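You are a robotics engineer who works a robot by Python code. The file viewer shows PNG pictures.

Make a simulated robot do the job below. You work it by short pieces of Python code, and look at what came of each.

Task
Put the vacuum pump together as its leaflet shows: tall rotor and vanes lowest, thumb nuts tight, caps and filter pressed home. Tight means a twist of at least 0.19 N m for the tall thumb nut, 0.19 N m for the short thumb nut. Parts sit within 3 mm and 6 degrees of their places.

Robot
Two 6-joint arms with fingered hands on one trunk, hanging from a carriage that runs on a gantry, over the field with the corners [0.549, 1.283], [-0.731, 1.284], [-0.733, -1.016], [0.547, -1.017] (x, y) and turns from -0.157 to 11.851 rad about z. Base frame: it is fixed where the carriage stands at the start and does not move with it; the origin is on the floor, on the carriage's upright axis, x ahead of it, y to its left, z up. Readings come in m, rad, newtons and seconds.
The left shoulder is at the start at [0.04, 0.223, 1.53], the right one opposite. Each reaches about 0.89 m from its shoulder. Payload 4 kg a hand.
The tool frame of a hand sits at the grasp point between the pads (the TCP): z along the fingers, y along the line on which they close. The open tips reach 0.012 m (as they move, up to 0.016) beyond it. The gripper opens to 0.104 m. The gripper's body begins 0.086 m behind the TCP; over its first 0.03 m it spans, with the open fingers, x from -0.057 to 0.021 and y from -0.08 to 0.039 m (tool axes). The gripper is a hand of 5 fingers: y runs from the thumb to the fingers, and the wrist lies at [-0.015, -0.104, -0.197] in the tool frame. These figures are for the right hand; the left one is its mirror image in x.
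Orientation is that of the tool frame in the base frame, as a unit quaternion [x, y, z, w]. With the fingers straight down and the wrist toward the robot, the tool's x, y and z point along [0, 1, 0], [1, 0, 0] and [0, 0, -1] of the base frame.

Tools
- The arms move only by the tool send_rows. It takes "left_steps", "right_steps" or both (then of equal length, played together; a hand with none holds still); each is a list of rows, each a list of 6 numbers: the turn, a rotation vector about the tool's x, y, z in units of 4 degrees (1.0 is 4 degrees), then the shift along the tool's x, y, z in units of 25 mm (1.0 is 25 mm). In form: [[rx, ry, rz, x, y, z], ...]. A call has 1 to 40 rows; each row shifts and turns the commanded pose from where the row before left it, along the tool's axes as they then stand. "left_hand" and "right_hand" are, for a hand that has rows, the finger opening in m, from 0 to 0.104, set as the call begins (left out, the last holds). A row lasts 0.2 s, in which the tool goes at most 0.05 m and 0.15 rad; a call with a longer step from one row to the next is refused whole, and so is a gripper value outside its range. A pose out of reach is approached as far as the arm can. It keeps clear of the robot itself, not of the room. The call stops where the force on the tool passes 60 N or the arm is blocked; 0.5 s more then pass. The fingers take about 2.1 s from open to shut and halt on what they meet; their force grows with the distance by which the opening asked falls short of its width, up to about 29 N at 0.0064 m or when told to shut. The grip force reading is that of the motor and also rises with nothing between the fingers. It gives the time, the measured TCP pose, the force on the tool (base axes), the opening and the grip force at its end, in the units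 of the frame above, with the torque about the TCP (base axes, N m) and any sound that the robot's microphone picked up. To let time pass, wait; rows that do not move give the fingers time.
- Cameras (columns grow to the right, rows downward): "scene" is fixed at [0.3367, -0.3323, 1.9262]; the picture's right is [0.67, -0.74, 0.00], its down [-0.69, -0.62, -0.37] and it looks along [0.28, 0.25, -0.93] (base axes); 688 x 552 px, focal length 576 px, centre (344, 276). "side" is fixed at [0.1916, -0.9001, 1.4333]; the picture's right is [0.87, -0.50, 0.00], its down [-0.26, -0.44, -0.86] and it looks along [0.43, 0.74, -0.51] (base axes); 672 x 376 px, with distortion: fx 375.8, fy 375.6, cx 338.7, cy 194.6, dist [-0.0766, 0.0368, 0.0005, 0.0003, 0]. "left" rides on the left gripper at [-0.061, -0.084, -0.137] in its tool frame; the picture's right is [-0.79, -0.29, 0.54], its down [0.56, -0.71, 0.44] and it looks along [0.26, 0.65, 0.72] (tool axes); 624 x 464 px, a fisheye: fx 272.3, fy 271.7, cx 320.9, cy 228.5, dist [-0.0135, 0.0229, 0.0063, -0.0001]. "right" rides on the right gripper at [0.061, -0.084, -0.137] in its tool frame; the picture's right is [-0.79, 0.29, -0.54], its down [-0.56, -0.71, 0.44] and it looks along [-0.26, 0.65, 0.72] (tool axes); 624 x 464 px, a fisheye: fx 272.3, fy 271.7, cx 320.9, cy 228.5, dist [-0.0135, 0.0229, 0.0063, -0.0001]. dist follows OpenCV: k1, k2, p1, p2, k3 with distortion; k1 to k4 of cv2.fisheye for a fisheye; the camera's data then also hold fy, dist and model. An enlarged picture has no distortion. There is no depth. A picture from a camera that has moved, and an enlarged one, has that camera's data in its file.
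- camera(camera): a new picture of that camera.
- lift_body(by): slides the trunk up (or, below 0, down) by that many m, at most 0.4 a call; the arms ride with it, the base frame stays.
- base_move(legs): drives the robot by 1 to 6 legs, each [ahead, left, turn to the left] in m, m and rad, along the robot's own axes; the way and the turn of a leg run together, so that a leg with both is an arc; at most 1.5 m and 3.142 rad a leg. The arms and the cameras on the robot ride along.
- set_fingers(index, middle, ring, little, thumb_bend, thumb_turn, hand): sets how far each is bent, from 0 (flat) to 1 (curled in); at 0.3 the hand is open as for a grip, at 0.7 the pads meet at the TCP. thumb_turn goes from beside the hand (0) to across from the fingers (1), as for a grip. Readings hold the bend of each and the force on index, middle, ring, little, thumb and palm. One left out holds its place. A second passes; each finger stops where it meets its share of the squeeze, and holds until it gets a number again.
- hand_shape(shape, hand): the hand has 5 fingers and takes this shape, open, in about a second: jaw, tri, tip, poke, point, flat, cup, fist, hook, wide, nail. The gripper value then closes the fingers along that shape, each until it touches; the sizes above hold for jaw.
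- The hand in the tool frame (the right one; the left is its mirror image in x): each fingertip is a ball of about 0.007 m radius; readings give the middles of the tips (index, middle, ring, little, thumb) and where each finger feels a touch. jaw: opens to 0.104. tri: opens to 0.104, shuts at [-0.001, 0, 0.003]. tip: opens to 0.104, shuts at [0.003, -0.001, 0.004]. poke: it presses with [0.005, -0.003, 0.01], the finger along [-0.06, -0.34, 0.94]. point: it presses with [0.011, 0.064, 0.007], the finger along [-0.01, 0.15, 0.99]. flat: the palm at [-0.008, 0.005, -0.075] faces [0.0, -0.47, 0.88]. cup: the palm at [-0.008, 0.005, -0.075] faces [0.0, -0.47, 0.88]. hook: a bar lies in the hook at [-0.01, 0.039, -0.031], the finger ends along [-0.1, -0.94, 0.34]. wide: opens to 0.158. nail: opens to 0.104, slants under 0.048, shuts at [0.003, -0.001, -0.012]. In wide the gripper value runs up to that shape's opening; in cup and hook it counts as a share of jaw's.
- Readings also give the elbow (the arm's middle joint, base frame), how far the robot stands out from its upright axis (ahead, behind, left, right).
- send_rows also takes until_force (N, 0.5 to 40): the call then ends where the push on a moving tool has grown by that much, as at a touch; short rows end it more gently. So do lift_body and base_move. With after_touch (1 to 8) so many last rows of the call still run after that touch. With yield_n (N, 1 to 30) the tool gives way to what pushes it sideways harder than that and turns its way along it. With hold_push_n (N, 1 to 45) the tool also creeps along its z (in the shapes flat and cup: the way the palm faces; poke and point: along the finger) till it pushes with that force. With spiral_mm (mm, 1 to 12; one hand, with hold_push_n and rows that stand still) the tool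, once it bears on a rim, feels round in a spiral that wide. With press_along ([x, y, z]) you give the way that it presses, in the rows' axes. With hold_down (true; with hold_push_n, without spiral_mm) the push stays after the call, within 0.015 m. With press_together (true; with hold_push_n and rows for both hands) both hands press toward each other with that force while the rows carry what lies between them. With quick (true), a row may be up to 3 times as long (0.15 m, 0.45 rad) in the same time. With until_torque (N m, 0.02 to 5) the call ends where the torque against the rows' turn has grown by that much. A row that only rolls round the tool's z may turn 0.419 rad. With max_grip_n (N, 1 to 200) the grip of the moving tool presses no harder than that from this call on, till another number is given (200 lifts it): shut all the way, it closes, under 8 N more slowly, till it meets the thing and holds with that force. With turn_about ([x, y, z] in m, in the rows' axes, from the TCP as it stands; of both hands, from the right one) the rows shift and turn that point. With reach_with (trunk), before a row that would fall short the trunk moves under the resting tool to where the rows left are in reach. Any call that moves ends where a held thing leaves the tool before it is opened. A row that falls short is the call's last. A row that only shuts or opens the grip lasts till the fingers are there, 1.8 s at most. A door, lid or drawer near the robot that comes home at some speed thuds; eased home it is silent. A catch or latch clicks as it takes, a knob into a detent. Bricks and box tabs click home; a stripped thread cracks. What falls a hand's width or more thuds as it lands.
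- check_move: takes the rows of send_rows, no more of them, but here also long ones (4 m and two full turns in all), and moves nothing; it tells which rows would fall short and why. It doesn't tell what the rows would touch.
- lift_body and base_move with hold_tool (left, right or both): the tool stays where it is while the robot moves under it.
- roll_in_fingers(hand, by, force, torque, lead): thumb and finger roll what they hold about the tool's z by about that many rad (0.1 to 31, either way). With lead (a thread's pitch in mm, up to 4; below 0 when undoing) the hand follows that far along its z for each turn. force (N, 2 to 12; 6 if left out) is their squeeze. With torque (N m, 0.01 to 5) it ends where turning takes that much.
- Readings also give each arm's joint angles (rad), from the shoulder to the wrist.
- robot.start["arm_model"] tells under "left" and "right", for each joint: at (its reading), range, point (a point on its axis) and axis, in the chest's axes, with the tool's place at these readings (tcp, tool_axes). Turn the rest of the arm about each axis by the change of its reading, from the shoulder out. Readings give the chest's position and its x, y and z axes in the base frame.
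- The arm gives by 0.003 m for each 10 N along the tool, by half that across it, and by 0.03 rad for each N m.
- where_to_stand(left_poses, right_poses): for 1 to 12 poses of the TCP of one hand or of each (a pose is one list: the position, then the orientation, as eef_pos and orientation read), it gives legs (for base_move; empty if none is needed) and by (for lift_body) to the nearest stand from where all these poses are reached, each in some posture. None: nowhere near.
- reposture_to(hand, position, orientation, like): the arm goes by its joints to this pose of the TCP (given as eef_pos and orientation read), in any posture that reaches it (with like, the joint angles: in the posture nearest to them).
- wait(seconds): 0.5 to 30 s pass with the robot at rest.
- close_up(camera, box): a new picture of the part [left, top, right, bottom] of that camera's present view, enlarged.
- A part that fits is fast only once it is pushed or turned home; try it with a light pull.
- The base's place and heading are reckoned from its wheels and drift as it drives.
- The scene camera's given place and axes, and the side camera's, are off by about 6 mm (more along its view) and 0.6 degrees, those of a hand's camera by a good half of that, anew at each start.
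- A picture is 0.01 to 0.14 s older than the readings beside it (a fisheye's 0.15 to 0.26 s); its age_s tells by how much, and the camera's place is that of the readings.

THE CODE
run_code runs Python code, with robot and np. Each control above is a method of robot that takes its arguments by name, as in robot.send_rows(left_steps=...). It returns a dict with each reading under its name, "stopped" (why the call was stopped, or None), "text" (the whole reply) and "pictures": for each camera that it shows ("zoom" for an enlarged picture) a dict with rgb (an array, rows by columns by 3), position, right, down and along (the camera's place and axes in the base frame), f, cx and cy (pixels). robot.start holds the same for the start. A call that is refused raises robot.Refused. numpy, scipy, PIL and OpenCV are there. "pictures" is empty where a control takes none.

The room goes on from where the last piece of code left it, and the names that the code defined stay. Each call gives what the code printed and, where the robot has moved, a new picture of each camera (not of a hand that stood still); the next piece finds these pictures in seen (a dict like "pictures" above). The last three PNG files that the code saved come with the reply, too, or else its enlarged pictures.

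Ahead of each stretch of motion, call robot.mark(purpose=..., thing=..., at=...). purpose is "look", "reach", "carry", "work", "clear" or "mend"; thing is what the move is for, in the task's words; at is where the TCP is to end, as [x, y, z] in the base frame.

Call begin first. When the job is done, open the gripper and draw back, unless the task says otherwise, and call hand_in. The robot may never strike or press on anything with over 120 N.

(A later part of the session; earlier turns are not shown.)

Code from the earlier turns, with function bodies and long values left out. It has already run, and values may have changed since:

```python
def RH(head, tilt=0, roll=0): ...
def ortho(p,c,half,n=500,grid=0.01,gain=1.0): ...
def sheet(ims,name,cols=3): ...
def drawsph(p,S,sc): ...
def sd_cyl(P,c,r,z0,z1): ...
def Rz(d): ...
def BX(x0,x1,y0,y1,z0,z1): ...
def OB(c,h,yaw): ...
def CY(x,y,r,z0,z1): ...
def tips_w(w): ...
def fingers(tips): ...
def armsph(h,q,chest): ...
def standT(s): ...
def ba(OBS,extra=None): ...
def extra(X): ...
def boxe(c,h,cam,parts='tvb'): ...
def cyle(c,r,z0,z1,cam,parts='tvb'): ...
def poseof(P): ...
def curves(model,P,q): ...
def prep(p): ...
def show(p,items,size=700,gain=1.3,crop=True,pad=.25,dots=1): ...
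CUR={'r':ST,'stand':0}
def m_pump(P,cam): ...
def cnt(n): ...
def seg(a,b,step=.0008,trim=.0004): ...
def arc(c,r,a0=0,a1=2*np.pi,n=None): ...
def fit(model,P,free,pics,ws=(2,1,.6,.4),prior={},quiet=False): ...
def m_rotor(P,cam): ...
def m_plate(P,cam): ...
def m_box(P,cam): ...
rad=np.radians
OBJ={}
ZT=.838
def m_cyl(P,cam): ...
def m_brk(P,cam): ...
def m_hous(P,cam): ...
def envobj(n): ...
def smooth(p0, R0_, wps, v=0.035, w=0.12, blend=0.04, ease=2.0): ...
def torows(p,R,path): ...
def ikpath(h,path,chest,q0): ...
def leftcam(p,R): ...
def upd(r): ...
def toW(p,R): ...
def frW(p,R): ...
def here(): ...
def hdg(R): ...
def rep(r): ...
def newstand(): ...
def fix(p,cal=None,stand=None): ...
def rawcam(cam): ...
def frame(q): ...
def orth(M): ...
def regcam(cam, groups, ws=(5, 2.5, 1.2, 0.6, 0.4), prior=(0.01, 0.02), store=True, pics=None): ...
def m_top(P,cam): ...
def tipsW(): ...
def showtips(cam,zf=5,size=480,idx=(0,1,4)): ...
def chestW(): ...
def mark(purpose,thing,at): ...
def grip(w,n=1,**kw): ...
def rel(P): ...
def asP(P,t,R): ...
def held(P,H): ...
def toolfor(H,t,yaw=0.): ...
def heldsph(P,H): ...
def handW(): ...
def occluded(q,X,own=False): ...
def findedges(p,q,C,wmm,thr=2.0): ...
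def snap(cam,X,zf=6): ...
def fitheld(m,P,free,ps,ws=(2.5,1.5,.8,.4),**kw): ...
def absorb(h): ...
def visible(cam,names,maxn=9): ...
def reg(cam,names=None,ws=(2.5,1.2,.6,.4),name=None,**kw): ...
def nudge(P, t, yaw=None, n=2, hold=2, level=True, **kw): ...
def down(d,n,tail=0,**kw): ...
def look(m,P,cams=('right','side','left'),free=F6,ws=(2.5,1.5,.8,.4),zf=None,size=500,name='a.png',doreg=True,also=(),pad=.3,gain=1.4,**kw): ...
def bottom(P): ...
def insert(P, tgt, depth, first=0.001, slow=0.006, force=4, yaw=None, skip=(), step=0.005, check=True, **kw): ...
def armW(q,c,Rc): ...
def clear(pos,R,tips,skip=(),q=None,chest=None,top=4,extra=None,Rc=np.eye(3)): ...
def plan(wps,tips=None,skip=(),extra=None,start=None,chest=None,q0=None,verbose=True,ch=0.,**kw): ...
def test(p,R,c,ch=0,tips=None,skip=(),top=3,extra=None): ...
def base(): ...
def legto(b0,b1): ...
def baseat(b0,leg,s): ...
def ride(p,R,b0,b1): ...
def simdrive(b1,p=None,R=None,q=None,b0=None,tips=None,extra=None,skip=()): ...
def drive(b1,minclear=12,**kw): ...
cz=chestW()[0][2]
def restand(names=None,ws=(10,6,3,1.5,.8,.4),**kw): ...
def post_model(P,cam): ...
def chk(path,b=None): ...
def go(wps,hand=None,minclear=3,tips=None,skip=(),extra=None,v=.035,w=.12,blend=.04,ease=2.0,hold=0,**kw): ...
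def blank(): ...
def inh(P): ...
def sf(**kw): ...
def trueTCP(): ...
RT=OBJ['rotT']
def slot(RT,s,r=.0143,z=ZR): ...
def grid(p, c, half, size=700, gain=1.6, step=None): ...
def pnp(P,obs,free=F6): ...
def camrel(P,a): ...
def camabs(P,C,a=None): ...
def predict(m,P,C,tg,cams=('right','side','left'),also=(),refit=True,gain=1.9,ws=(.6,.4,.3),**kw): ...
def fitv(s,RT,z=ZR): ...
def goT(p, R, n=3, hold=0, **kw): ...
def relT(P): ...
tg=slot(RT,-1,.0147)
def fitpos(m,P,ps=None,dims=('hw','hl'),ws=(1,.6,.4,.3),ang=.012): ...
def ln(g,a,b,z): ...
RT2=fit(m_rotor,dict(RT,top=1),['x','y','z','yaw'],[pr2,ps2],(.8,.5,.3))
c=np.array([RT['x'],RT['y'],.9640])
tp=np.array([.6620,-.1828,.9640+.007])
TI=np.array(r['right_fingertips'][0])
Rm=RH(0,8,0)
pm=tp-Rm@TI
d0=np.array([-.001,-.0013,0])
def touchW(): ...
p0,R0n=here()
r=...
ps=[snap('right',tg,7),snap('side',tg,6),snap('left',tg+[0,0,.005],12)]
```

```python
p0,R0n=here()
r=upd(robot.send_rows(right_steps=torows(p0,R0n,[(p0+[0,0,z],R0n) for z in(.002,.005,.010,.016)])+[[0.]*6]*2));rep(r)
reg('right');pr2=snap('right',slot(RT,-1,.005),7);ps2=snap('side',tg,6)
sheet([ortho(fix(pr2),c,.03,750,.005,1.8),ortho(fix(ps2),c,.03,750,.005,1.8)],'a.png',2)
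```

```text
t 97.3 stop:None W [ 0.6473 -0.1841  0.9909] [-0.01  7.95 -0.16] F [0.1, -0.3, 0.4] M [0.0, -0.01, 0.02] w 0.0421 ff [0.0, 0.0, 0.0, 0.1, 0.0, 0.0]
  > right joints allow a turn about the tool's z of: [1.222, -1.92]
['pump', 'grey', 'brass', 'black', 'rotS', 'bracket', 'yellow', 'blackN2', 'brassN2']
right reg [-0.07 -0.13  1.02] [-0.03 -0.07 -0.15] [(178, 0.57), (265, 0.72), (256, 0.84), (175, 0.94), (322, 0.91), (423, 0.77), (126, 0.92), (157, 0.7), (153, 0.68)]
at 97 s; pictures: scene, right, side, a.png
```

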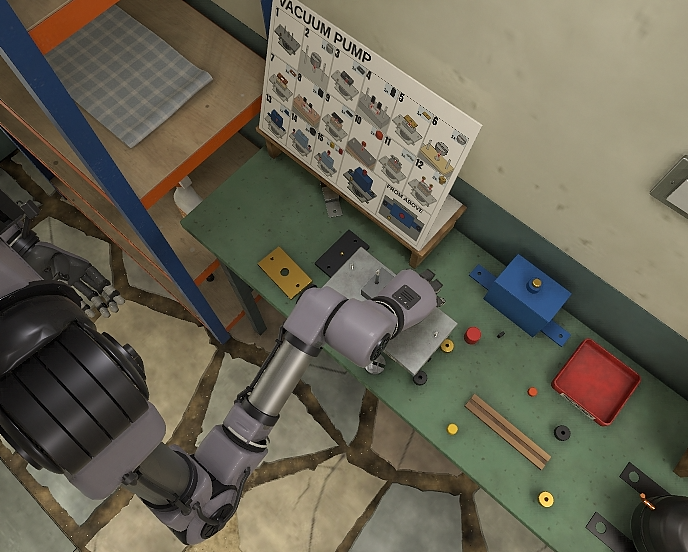

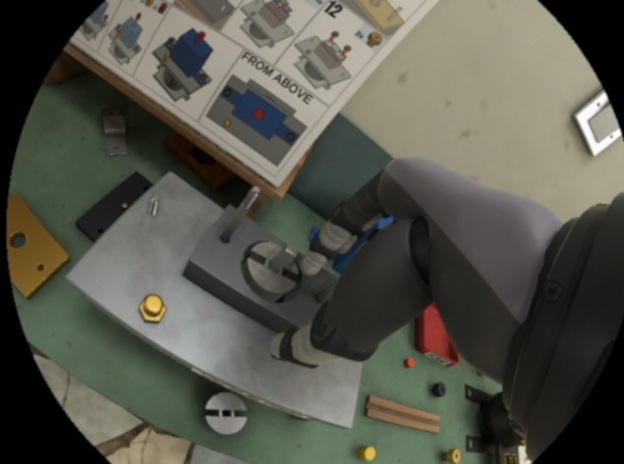

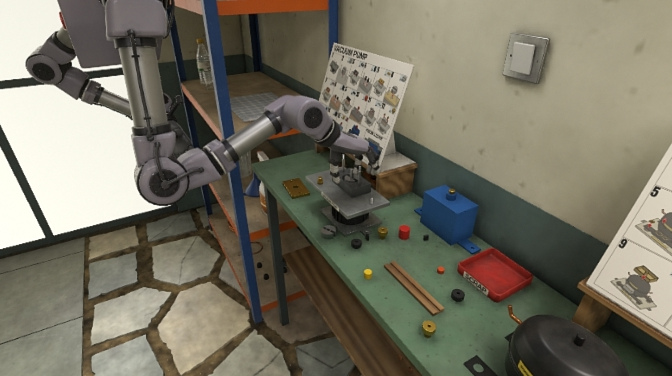

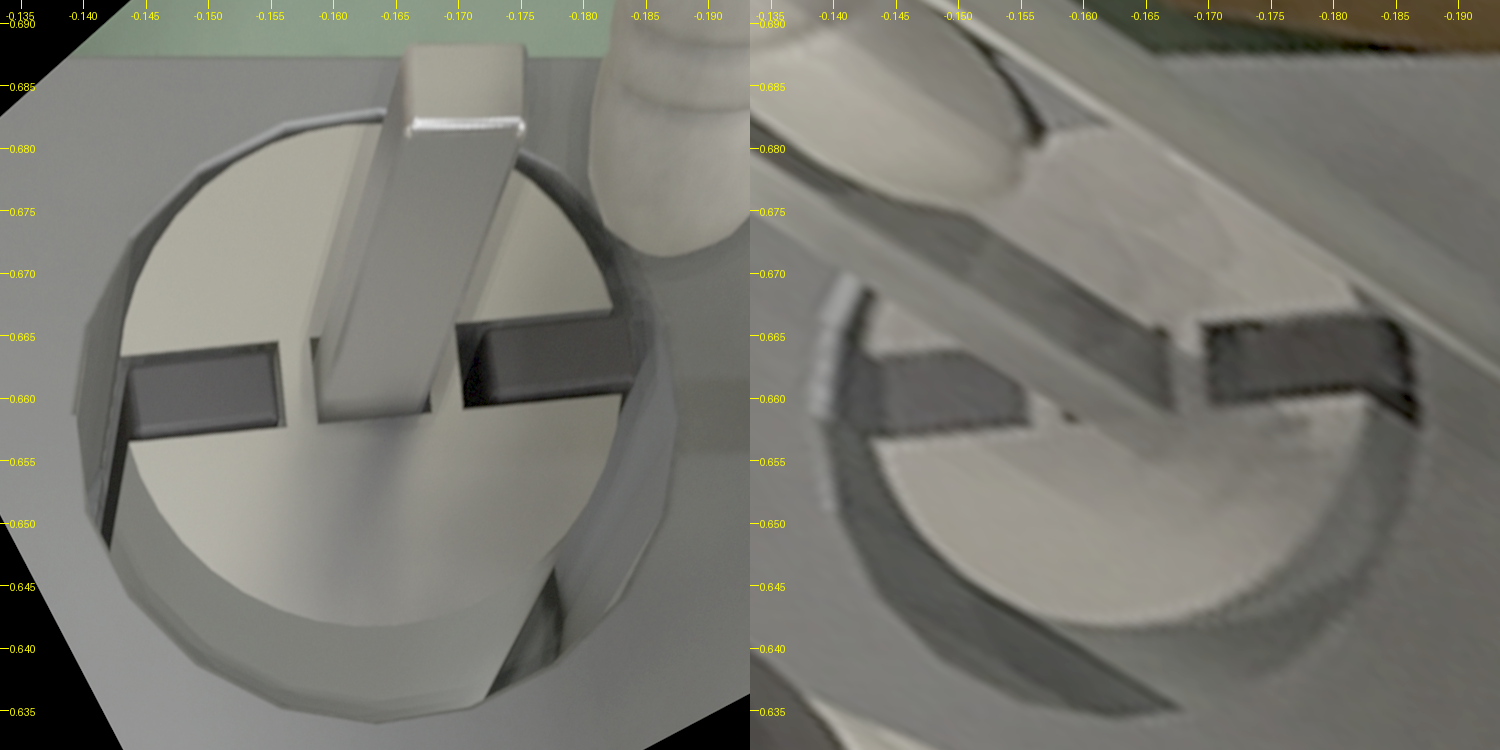

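```python
RT2=fit(m_rotor,dict(RT,top=1,yaw=rad(4.5)),['x','y','z','yaw'],[pr2,ps2],(.8,.5,.3))
reg('left');c2=np.array([.663,-.180,.96])
ps=[snap('right',c2,9),snap('side',c2,6),snap('left',c2,14),snap('scene',c2,6)]
Vq=dict(x=.6632,y=-.1782,z=.964,yaw=RT2['yaw'],hw=.0028,hl=.0058,h=.0253,parts='tvb')
sheet([grid(p,c2,.018,500,2.2)[0] for p in ps[:3]]+[show(p,[(m_box,Vq)],500,pad=.25,gain=2.2) for p in ps[:3]],'a.png')
```

```text
{'x': 661.7, 'y': -162.85, 'z': 964.22, 'yaw': 5.56} [('right', 199, 0.98), ('side', 189, 0.92)]
['pump', 'grey', 'brass', 'black', 'rotS', 'housing', 'yellow', 'blackN1', 'blackN2']
left reg [ 0.51 -0.1  -0.3 ] [-0.14  0.03 -0.08] [(212, 0.64), (401, 0.79), (376, 0.93), (318, 0.96), (324, 0.97), (361, 0.68), (127, 0.84), (157, 0.77), (131, 0.85)]
at 97 s; pictures: a.png
```

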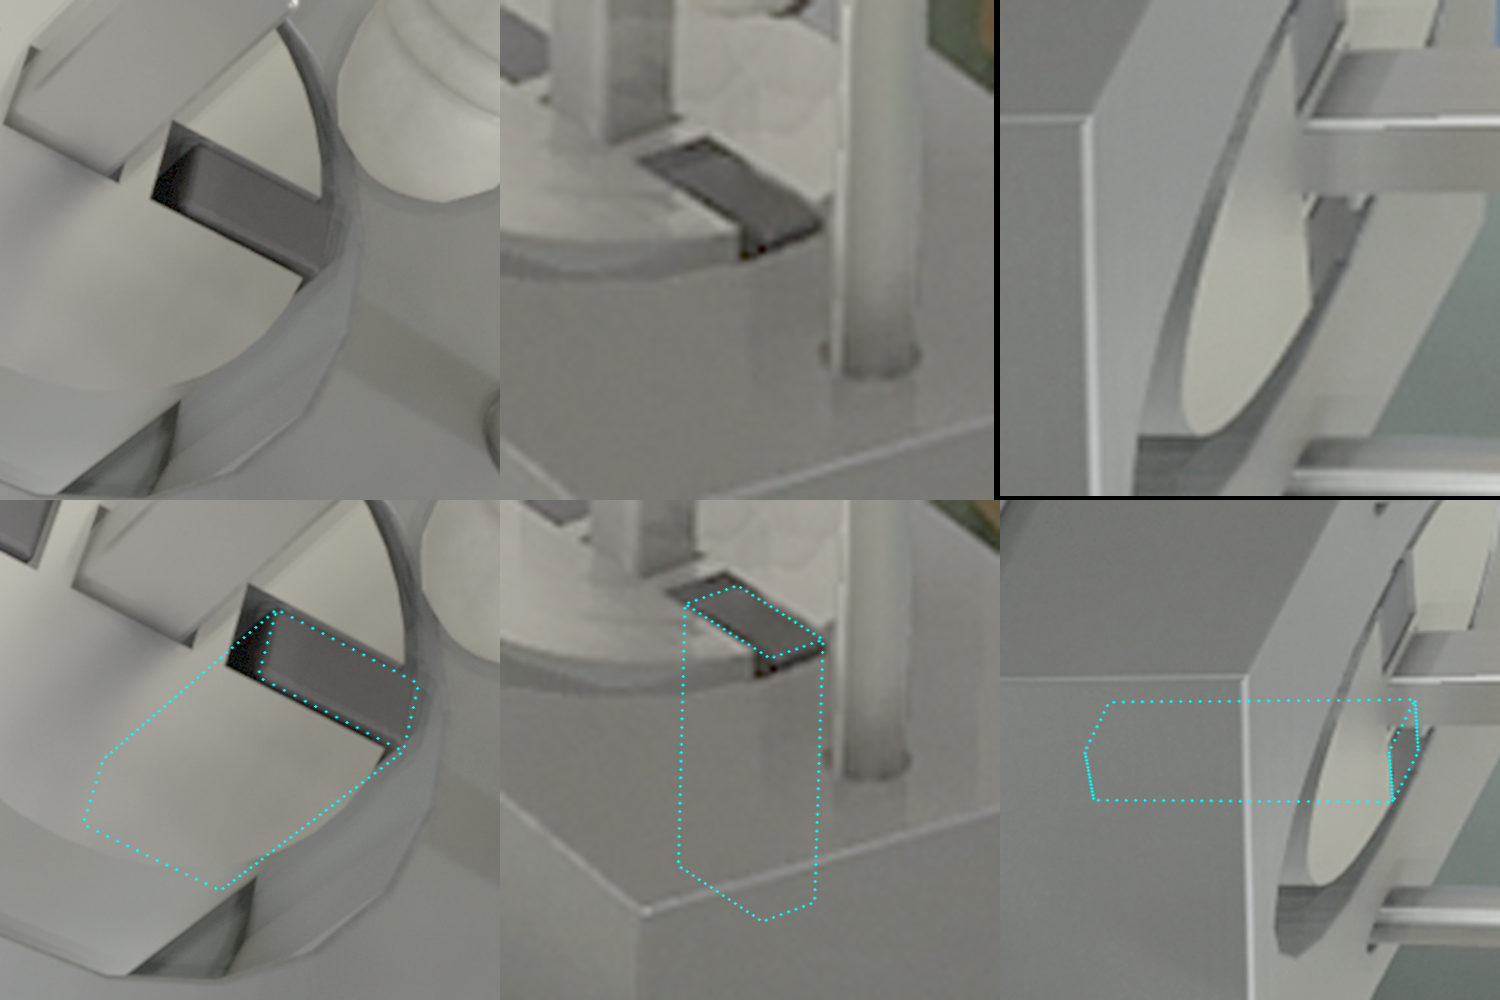

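```python
RT.update(x=RT2['x'],y=RT2['y'],yaw=RT2['yaw'])
tp=np.array([.6515,-.1762,.9643+.0085]);p0,R0n=here();pm=tp-Rm@TI;mark('mend','tall rotor',pm)
print(clear(pm,Rm,np.array(CUR['r']['right_fingertips']),top=4))
path=[(p0+(pm+[0,0,.004]-p0)*a,R0n) for a in(.35,.75,1)]+[(pm+[0,0,z],R0n) for z in(.002,.001,0,-.001,-.002,-.003)]
r=upd(robot.send_rows(right_steps=torows(p0,R0n,path),until_force=2.0));rep(r)
print(tipsW()[0],touchW() if r.get('right_touch') else None)
def rotyaw():
    reg('right');cc=np.array([RT['x'],RT['y'],.964]);ps=[snap('right',cc,6),snap('side',cc,6)];P=dict(RT,top=1)
    best=fit(m_rotor,P,['x','y','yaw'],ps,(1.5,.8,.5,.3));sheet([show(p,[(m_rotor,best)],600,pad=.2,gain=1.8) for p in ps],'a.png');RT.update(x=best['x'],y=best['y'],yaw=best['yaw'])
if r['stopped']:
    p0,R0n=here();d=np.array([-.79,.61,0])
    r=upd(robot.send_rows(right_steps=[[0.]*6]+torows(p0,R0n,[(p0+d*a,R0n) for a in(.0007,.0014,.002)])+[[0.]*6]*2,hold_push_n=2.5,press_along=[float(a) for a in R0n.T@[0,0,-1]]));rep(r)
    print(tipsW()[0],touchW() if r.get('right_touch') else None)
rotyaw()
```

```text
[(0.5, 'shaft', 'i'), (2.1, 'stack', 'i'), (10.0, 'studR', 'r'), (20.3, 'plate', 't')]
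t 99.5 stop:stopped in row 8 (right hand): the force on the tool changed by as much as was asked; the commanded pose now lies on the row's line, as far along as the tool got W [ 0.6369 -0.1829  0.9757] [ 0.15  8.03 -0.09] F [-0.1, 1.0, 0.3] M [0.02, 0.01, 0.0] w 0.0444 ff [0.0, 0.0, 0.1, 0.0, 0.0, 0.0]
  > right joints allow a turn about the tool's z of: [1.222, -1.92]
  > stopped in row 8 (right hand): the force on the tool changed by as much as was asked; the commanded pose now lies on the row's line, as far along as the tool got
[ 0.6514 -0.1759  0.974 ] None
t 101.2 stop:None W [ 0.6353 -0.1818  0.975 ] [-0.02  8.03 -0.08] F [-0.7, -1.1, 0.7] M [-0.02, 0.0, 0.0] w 0.0427 ff [0.3, 0.0, 0.1, 0.1, 0.0, 0.1]
  > right joints allow a turn about the tool's z of: [1.047, -1.92]
[ 0.6478 -0.1751  0.9737] [array([ 0.6563, -0.167 ,  0.9886]), None, None, None, None]
['pump', 'grey', 'brass', 'black', 'rotS', 'bracket', 'yellow', 'blackN1', 'blackN2']
right reg [ 0.24  0.66 -0.72] [ 0.05 -0.12 -0.1 ] [(143, 0.5), (234, 0.73), (285, 0.81), (161, 0.91), (315, 0.92), (419, 0.79), (126, 0.97), (61, 0.74), (157, 0.72)]
{'x': 661.63, 'y': -162.84, 'yaw': 5.45} [('right', 139, 1.0), ('side', 113, 0.95)]
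at 101 s; pictures: scene, right, side, a.png
```

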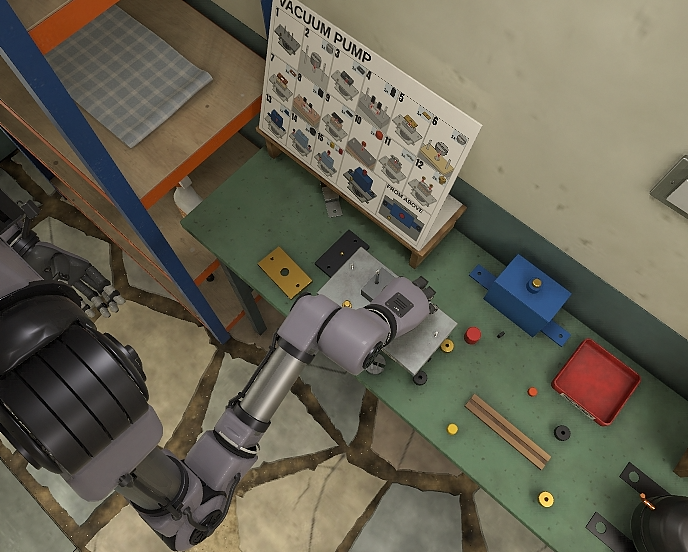

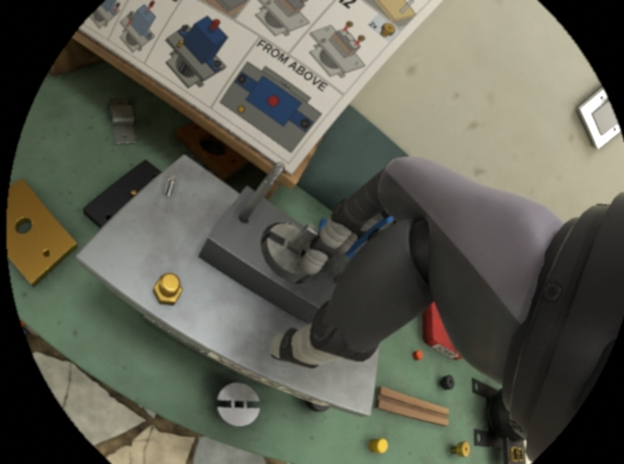

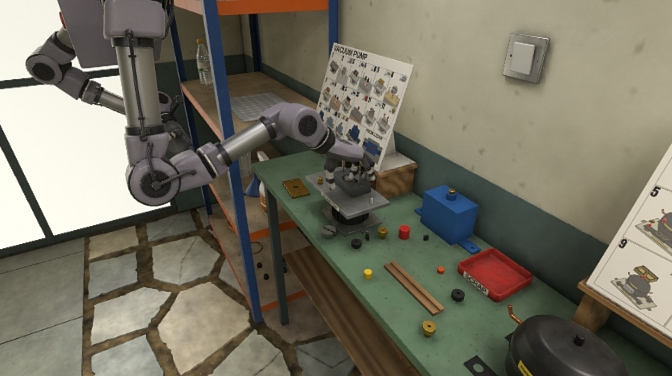

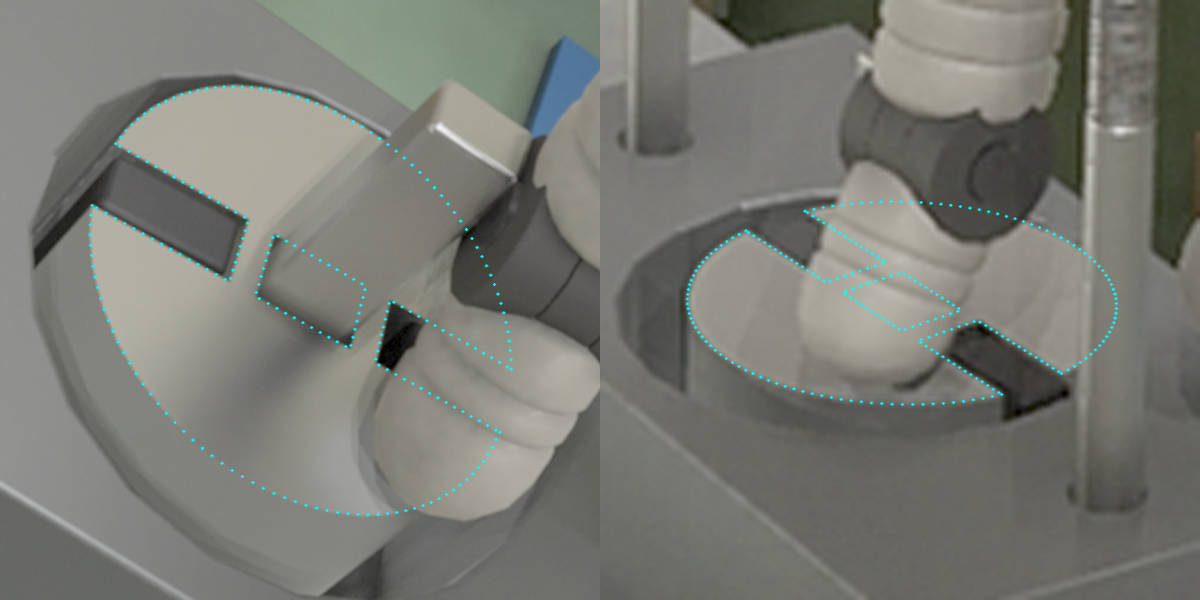

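```python
def steps(ds,hold=0,**kw):
    p0,R0n=here();r=upd(robot.send_rows(right_steps=torows(p0,R0n,[(p0+np.array(d)/1000,R0n) for d in ds])+[[0.]*6]*hold,**kw));rep(r)
    print('  tip',tipsW()[0],touchW() if r.get('right_touch') else None);return r
r=steps([[1.5,-2.5,0],[1.5,-2.5,-1.2],[1.5,-2.5,-2.2],[.7,-2.2,-2.2],[-.1,-1.9,-2.2],[-.9,-1.6,-2.2]],2)
rotyaw()
```

```text
t 103.2 stop:None W [ 0.6341 -0.1842  0.9746] [0.05 8.19 0.08] F [-1.0, -0.5, 2.7] M [0.08, -0.02, 0.03] w 0.0422 ff [3.4, 0.1, 0.0, 0.0, 0.0, 0.0]
  > right joints allow a turn about the tool's z of: [1.222, -1.92]
  tip [ 0.6459 -0.1777  0.974 ] [array([ 0.6471, -0.173 ,  0.9655]), None, None, None, None]
['pump', 'grey', 'brass', 'black', 'rotS', 'bracket', 'yellow', 'blackN1', 'blackN2']
right reg [1.8  0.71 1.22] [ 0.03 -0.19 -0.04] [(167, 0.59), (235, 0.74), (287, 0.79), (152, 0.95), (319, 0.9), (423, 0.75), (126, 0.98), (62, 0.56), (156, 0.76)]
{'x': 661.64, 'y': -162.78, 'yaw': 5.38} [('right', 153, 1.0), ('side', 102, 0.94)]
at 103 s; pictures: scene, side, a.png
```

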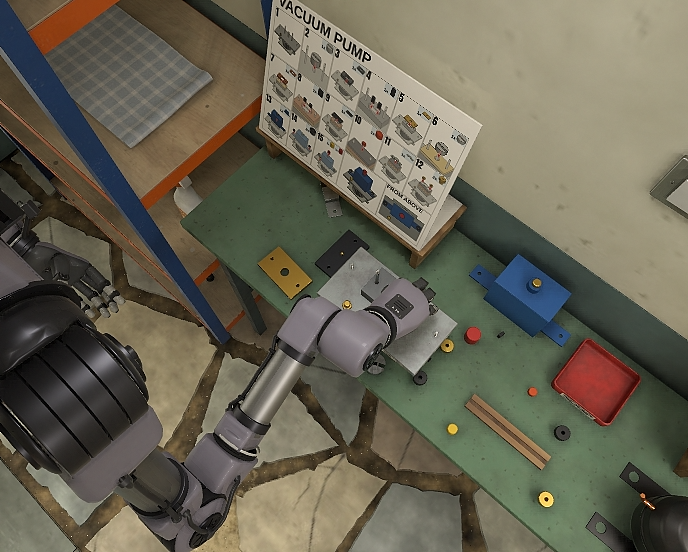

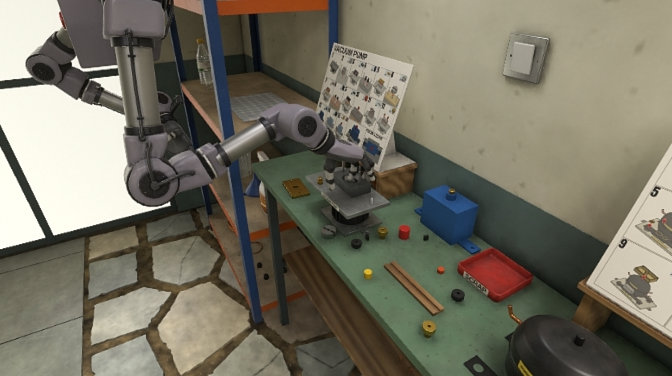

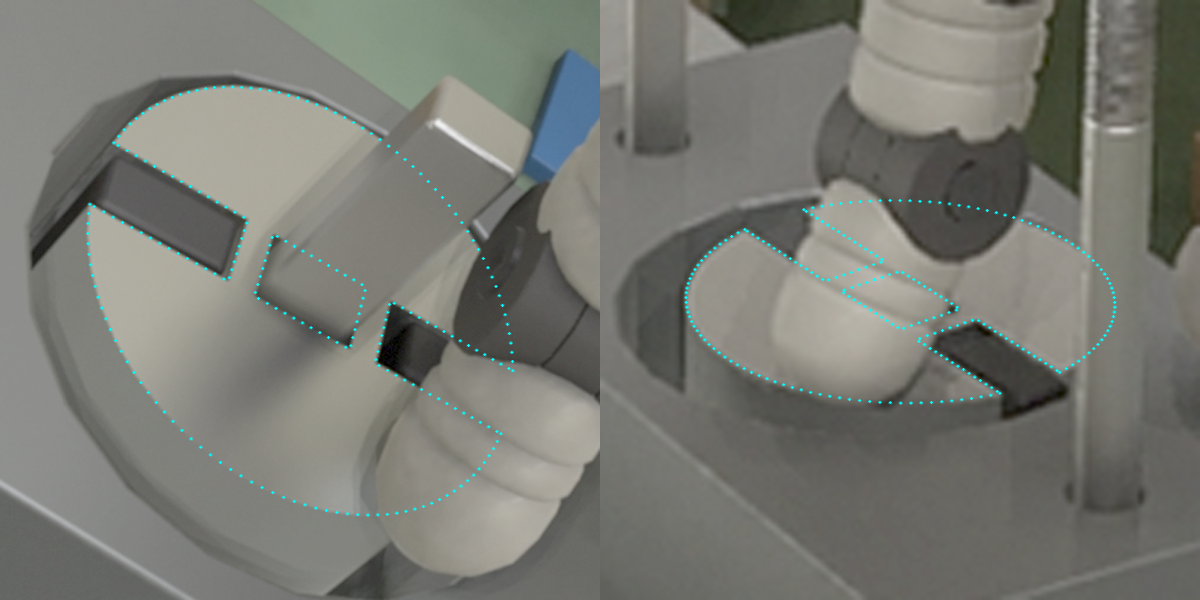

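```python
pt,Rt=trueTCP();tt=pt+Rt@np.array(CUR['r']['right_fingertips'][0]);print(tt)
dx=(.6640-(tt[0]+tipsW()[0][0])/2-.0015)*1000;dy=(-.1785-(tt[1]+tipsW()[0][1])/2)*1000;print(dx,dy)
r=steps([[0,0,2],[2,dy,4],[dx*.55,dy,4.5],[dx,dy,4],[dx,dy,1.5],[dx,dy,-.2]],1)
ps=[snap('right',tg,7),snap('side',tg,6),snap('left',tg+[0,0,.005],12)]
sheet([grid(p,tg+[0,0,.003],.02,500,1.9)[0] for p in ps],'b.png')
```

```text
[ 0.6482 -0.1761  0.9738]
15.459918153484633 -1.5869607327739788
t 105.2 stop:None W [ 0.6488 -0.1851  0.9749] [ 0.07  8.03 -0.08] F [-8.3, -1.7, 7.9] M [0.11, -0.03, 0.08] w 0.0395 ff [11.3, 0.0, 0.1, 0.0, 0.0, 0.0]
  > right joints allow a turn about the tool's z of: [2.094, -1.92]
  tip [ 0.6589 -0.179   0.9736] [array([ 0.6599, -0.175 ,  0.965 ]), None, None, None, None]
at 105 s; pictures: scene, right, side, b.png
```

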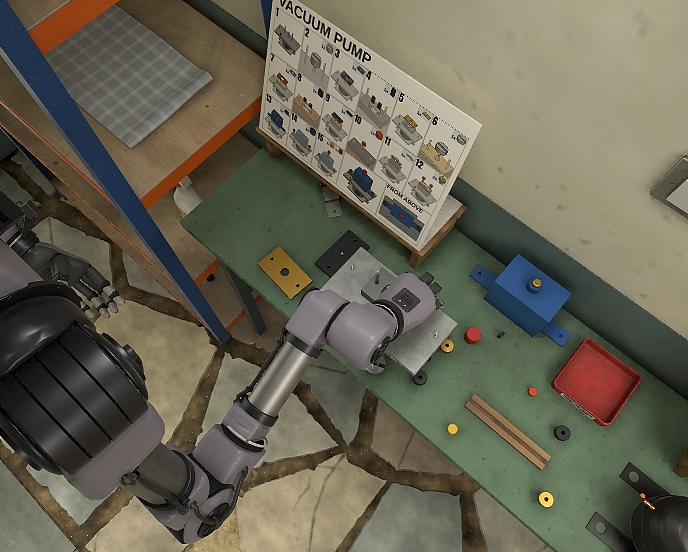

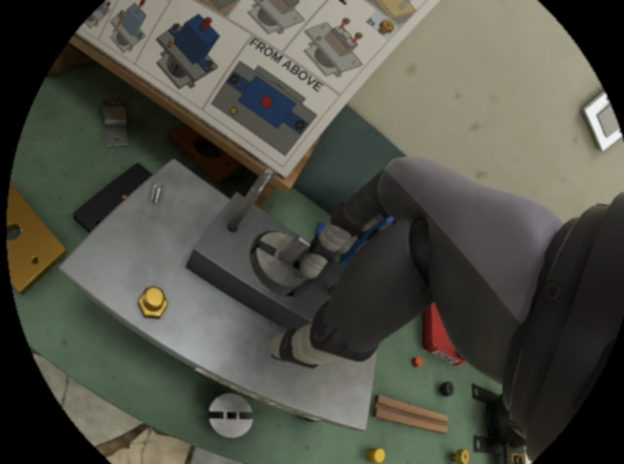

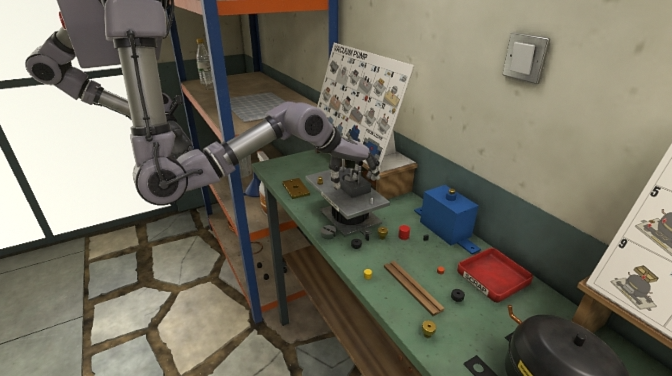

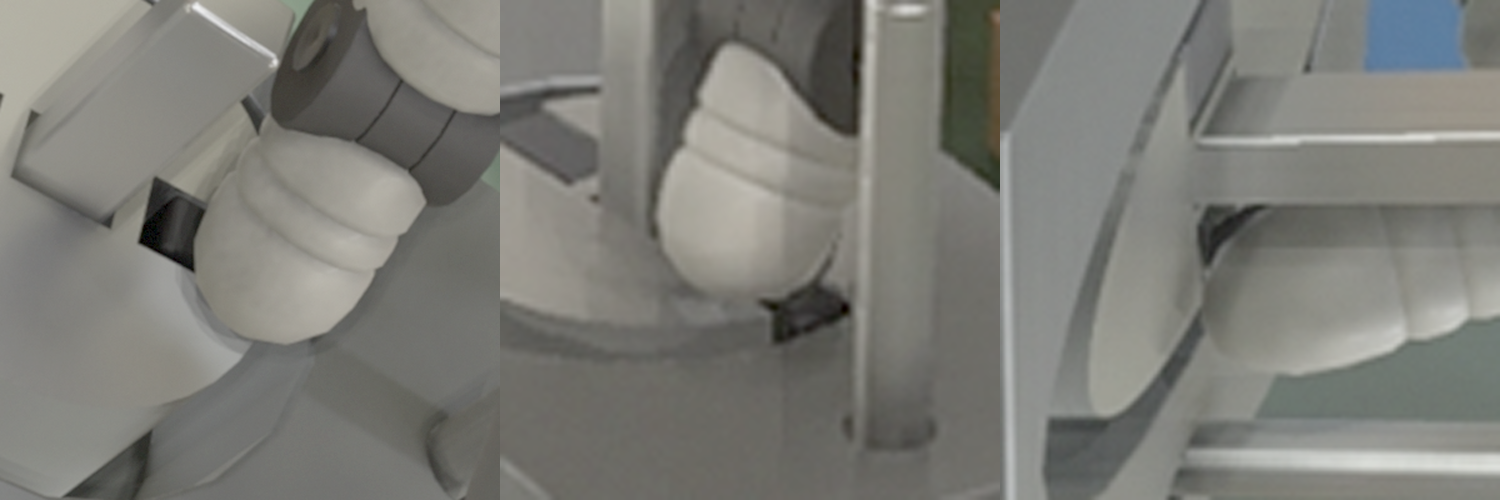

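```python
r=steps([[-1.2,0,.2],[-2.5,0,.4],[-3.8,0,.4],[-5,0,.4]],2)
rotyaw()
```

```text
t 106.8 stop:None W [ 0.6441 -0.1858  0.9767] [-0.19  8.19  0.1 ] F [-5.1, -0.4, 5.1] M [0.07, -0.04, 0.04] w 0.042 ff [7.1, 0.1, 0.0, 0.0, 0.0, 0.0]
  > right joints allow a turn about the tool's z of: [2.094, -1.92]
  tip [ 0.6571 -0.1791  0.9739] [array([ 0.6591, -0.1751,  0.9668]), None, None, None, None]
['pump', 'grey', 'brass', 'black', 'rotS', 'bracket', 'yellow', 'blackN2', 'brassN2']
right reg [ 0.85 -0.39  0.17] [-0.   -0.01 -0.01] [(171, 0.55), (242, 0.73), (249, 0.8), (149, 0.91), (319, 0.92), (423, 0.78), (126, 1.0), (156, 0.74), (153, 0.63)]
{'x': 661.66, 'y': -162.81, 'yaw': 6.26} [('right', 152, 0.99), ('side', 121, 0.89)]
at 107 s; pictures: scene, right, side, a.png
```

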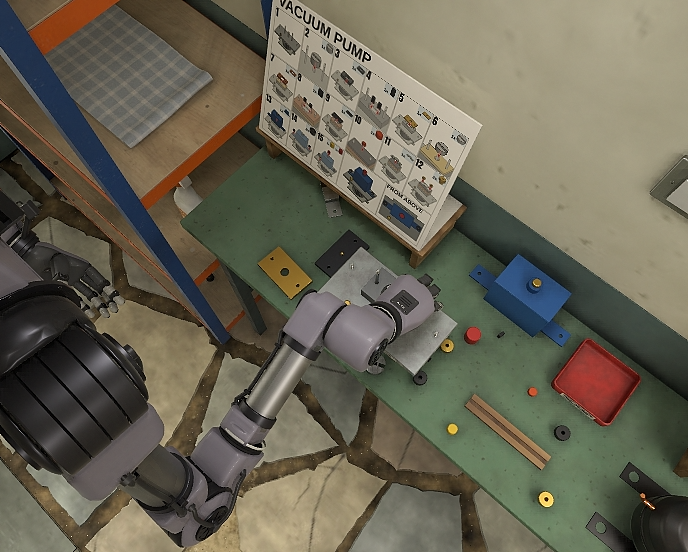

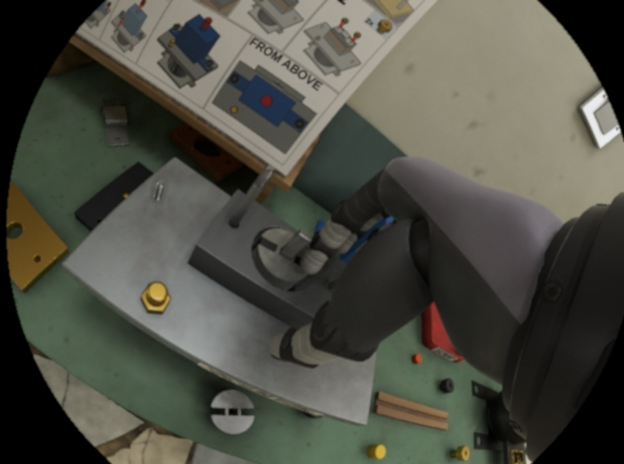

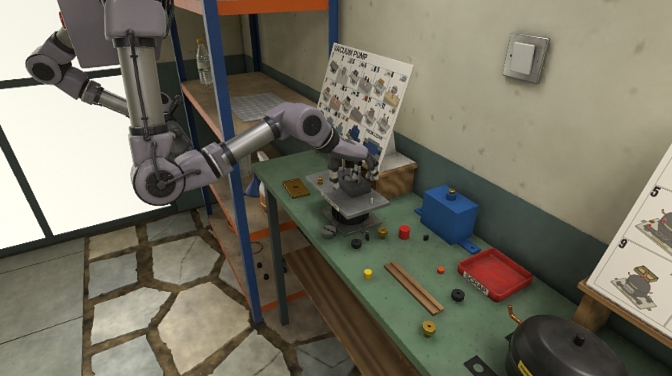

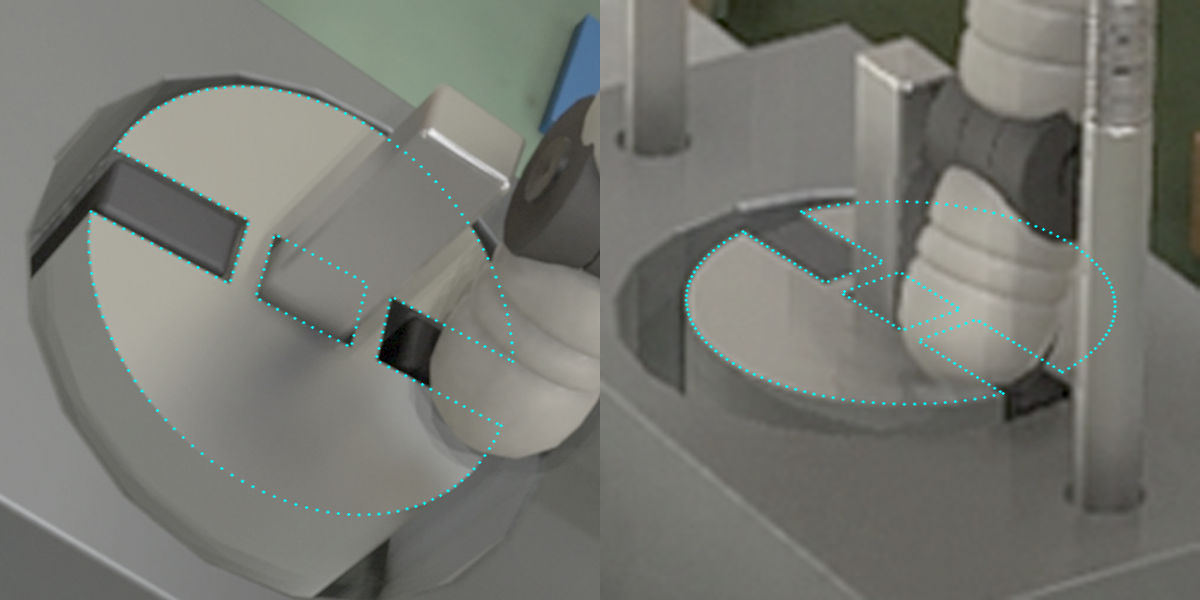

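```python
r=steps([[-1.5,0,0],[-3,0,0],[-4.5,0,0]],2);print(r['right_fingertips'][0],r['right_mean force'])
rotyaw()
```

```text
t 108.3 stop:None W [ 0.6418 -0.186   0.9748] [-0.42  8.36 -0.05] F [1.0, 1.4, 3.4] M [0.02, -0.05, -0.04] w 0.0415 ff [7.6, 0.0, 0.0, 0.1, 0.1, 0.0]
  > right joints allow a turn about the tool's z of: [2.094, -1.92]
  tip [ 0.6535 -0.1798  0.9714] [array([ 0.6557, -0.1796,  0.9646]), None, None, None, None]
[0.0063, 0.011, 0.005] [1.16, 0.35, 2.19]
['pump', 'grey', 'brass', 'black', 'rotS', 'bracket', 'yellow', 'blackN2', 'brassN2']
right reg [ 1.87  0.15 -0.32] [ 0.02 -0.03 -0.03] [(166, 0.55), (244, 0.75), (254, 0.83), (148, 0.91), (321, 0.91), (420, 0.78), (126, 0.94), (157, 0.73), (153, 0.68)]
{'x': 661.26, 'y': -163.15, 'yaw': 0.29} [('right', 148, 1.0), ('side', 99, 0.88)]
at 108 s; pictures: scene, side, a.png
```

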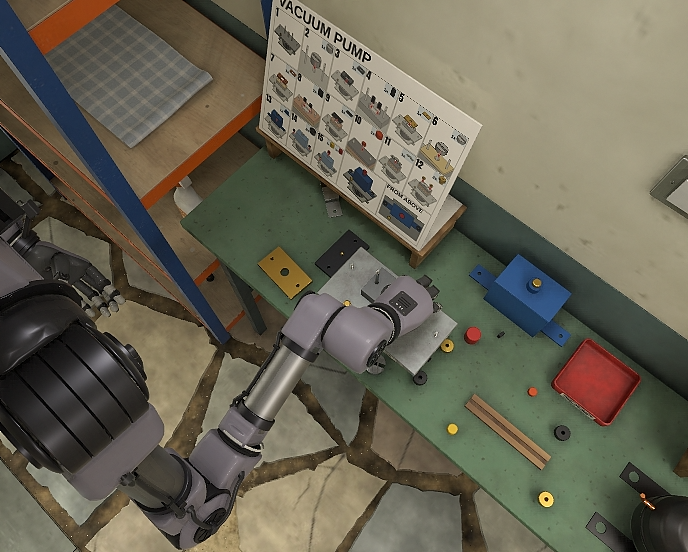

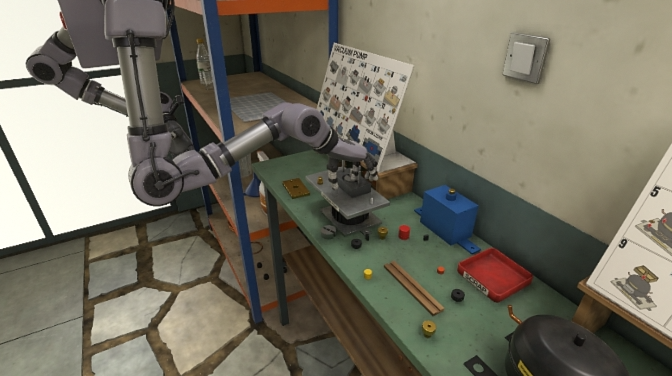

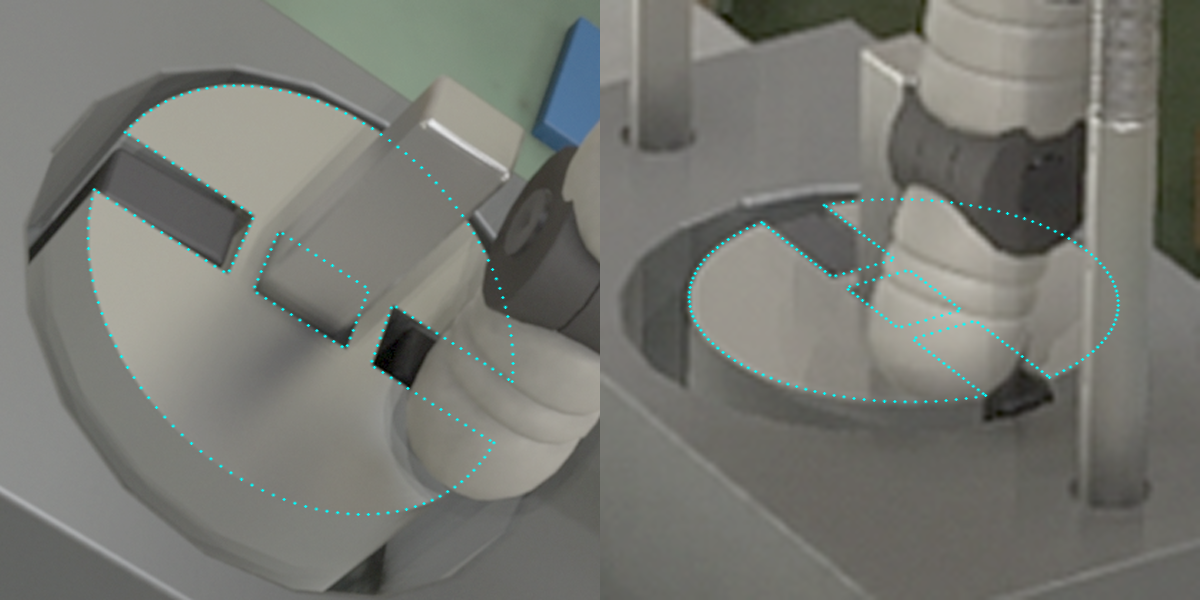

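```python
mark('clear','tall rotor',here()[0]+[0,0,.065])
r=steps([[0,-.3,5],[0,-.8,16],[0,-1,34],[0,-1,54],[0,-1,66]],1)
rotyaw();pr2=snap('right',slot(RT,-1,.005),7);ps2=snap('side',tg,6)
sheet([ortho(fix(pr2),c,.03,750,.005,1.8),ortho(fix(ps2),c,.03,750,.005,1.8)],'a.png',2)
P=OBJ['brass'];Rg=RH(np.degrees(P['yaw']),1.5,5);pg=np.array([P['x'],P['y'],ZT+.0115])+Rg@[.003,0,0]
for b in([.19,.30,0],[.18,.29,4],[.18,.33,0]):
    b=np.array(b,float);leg,p1,R1=simdrive(b)
    path=plan([(pg+[0,0,.1],Rg),(pg,Rg)],tips_w(.074),('brass','table'),start=(p1,R1),chest=np.r_[b[:2],cz],ch=b[2]);print(p1,chk([(p1,R1)]+path,b))
```

```text
t 109.7 stop:None W [ 0.6383 -0.1858  1.0389] [-0.34  8.03 -0.05] F [-0.3, 0.2, 0.1] M [0.0, -0.03, -0.02] w 0.0423 ff [0.0, 0.0, 0.0, 0.0, 0.1, 0.0]
  > right joints allow a turn about the tool's z of: [0.873, -1.92]
  tip [ 0.6505 -0.1774  1.0364] None
['pump', 'grey', 'brass', 'black', 'rotS', 'bracket', 'yellow', 'blackN2', 'brassN2']
right reg [ 2.13  0.86 -2.21] [-0.04 -0.13 -0.03] [(215, 0.71), (303, 0.72), (332, 0.88), (192, 0.95), (328, 0.89), (424, 0.81), (125, 1.0), (153, 0.64), (140, 0.72)]
{'x': 661.84, 'y': -163.17, 'yaw': 2.21} [('right', 212, 0.95), ('side', 201, 0.91)]
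drive [-0.017  0.173 -0.002] [(15.3, 'studL', 'i', 0.29), (23.8, 'studR', 'i', 0.0), (41.3, 'shaft', 'i', 0.04), (65.1, 'stack', 'i', 0.0), (65.7, 'inlet', 't', 0.42)]
9 rows ikerr 0.0000 margins [0.89 0.3  0.25 2.73 0.71 2.84] |j6|>0.87 qend [-0.25 -0.08  1.8  -0.06 -0.87  0.11] 
   [(6.2, 'black', 'r', 0.96), (41.0, 'plate', 'palm', 0.93), (52.8, 'sL', 'l', 0.36), (62.3, 'studL', 'l', 0.0), (69.5, 'tabs', 'l', 0.96), (84.8, 'stack', 'l', 0.21)]
[ 0.6209 -0.0138  1.0389] every row is in reach
drive [-0.021  0.164  0.068] [(13.3, 'studL', 'i', 0.29), (23.8, 'studR', 'i', 0.0), (41.1, 'shaft', 'i', 0.04), (65.1, 'stack', 'i', 0.0), (65.7, 'inlet', 't', 0.33)]
9 rows ikerr 0.0000 margins [0.87 0.34 0.25 2.74 0.71 2.79] |j6|>0.85 qend [-0.28 -0.05  1.81 -0.09 -0.85  0.21] 
   [(6.2, 'black', 'r', 0.96), (41.0, 'plate', 'palm', 0.93), (56.0, 'sL', 'l', 0.43), (69.5, 'tabs', 'l', 0.96), (82.3, 'studL', 'l', 0.04), (90.6, 'foot', 'l', 0.96)]
[0.6317 0.007  1.0389] every row is in reach
drive [-0.027  0.203 -0.002] [(16.1, 'studL', 'i', 0.25), (23.8, 'studR', 'i', 0.0), (41.3, 'shaft', 'i', 0.04), (65.1, 'stack', 'i', 0.0), (65.7, 'inlet', 't', 0.38)]
8 rows ikerr 0.0000 margins [0.92 0.42 0.25 2.72 0.71 2.83] |j6|>0.87 qend [-0.23  0.02  1.78  0.02 -0.87  0.14] 
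   [(6.2, 'black', 'r', 0.97), (41.0, 'plate', 'palm', 0.91), (57.9, 'sL', 'l', 0.41), (69.5, 'tabs', 'l', 0.97), (87.6, 'studL', 'l', 0.03), (90.6, 'foot', 'l', 0.97)]
[0.6109 0.0162 1.0389] every row is in reach
at 110 s; pictures: scene, right, side, a.png
```

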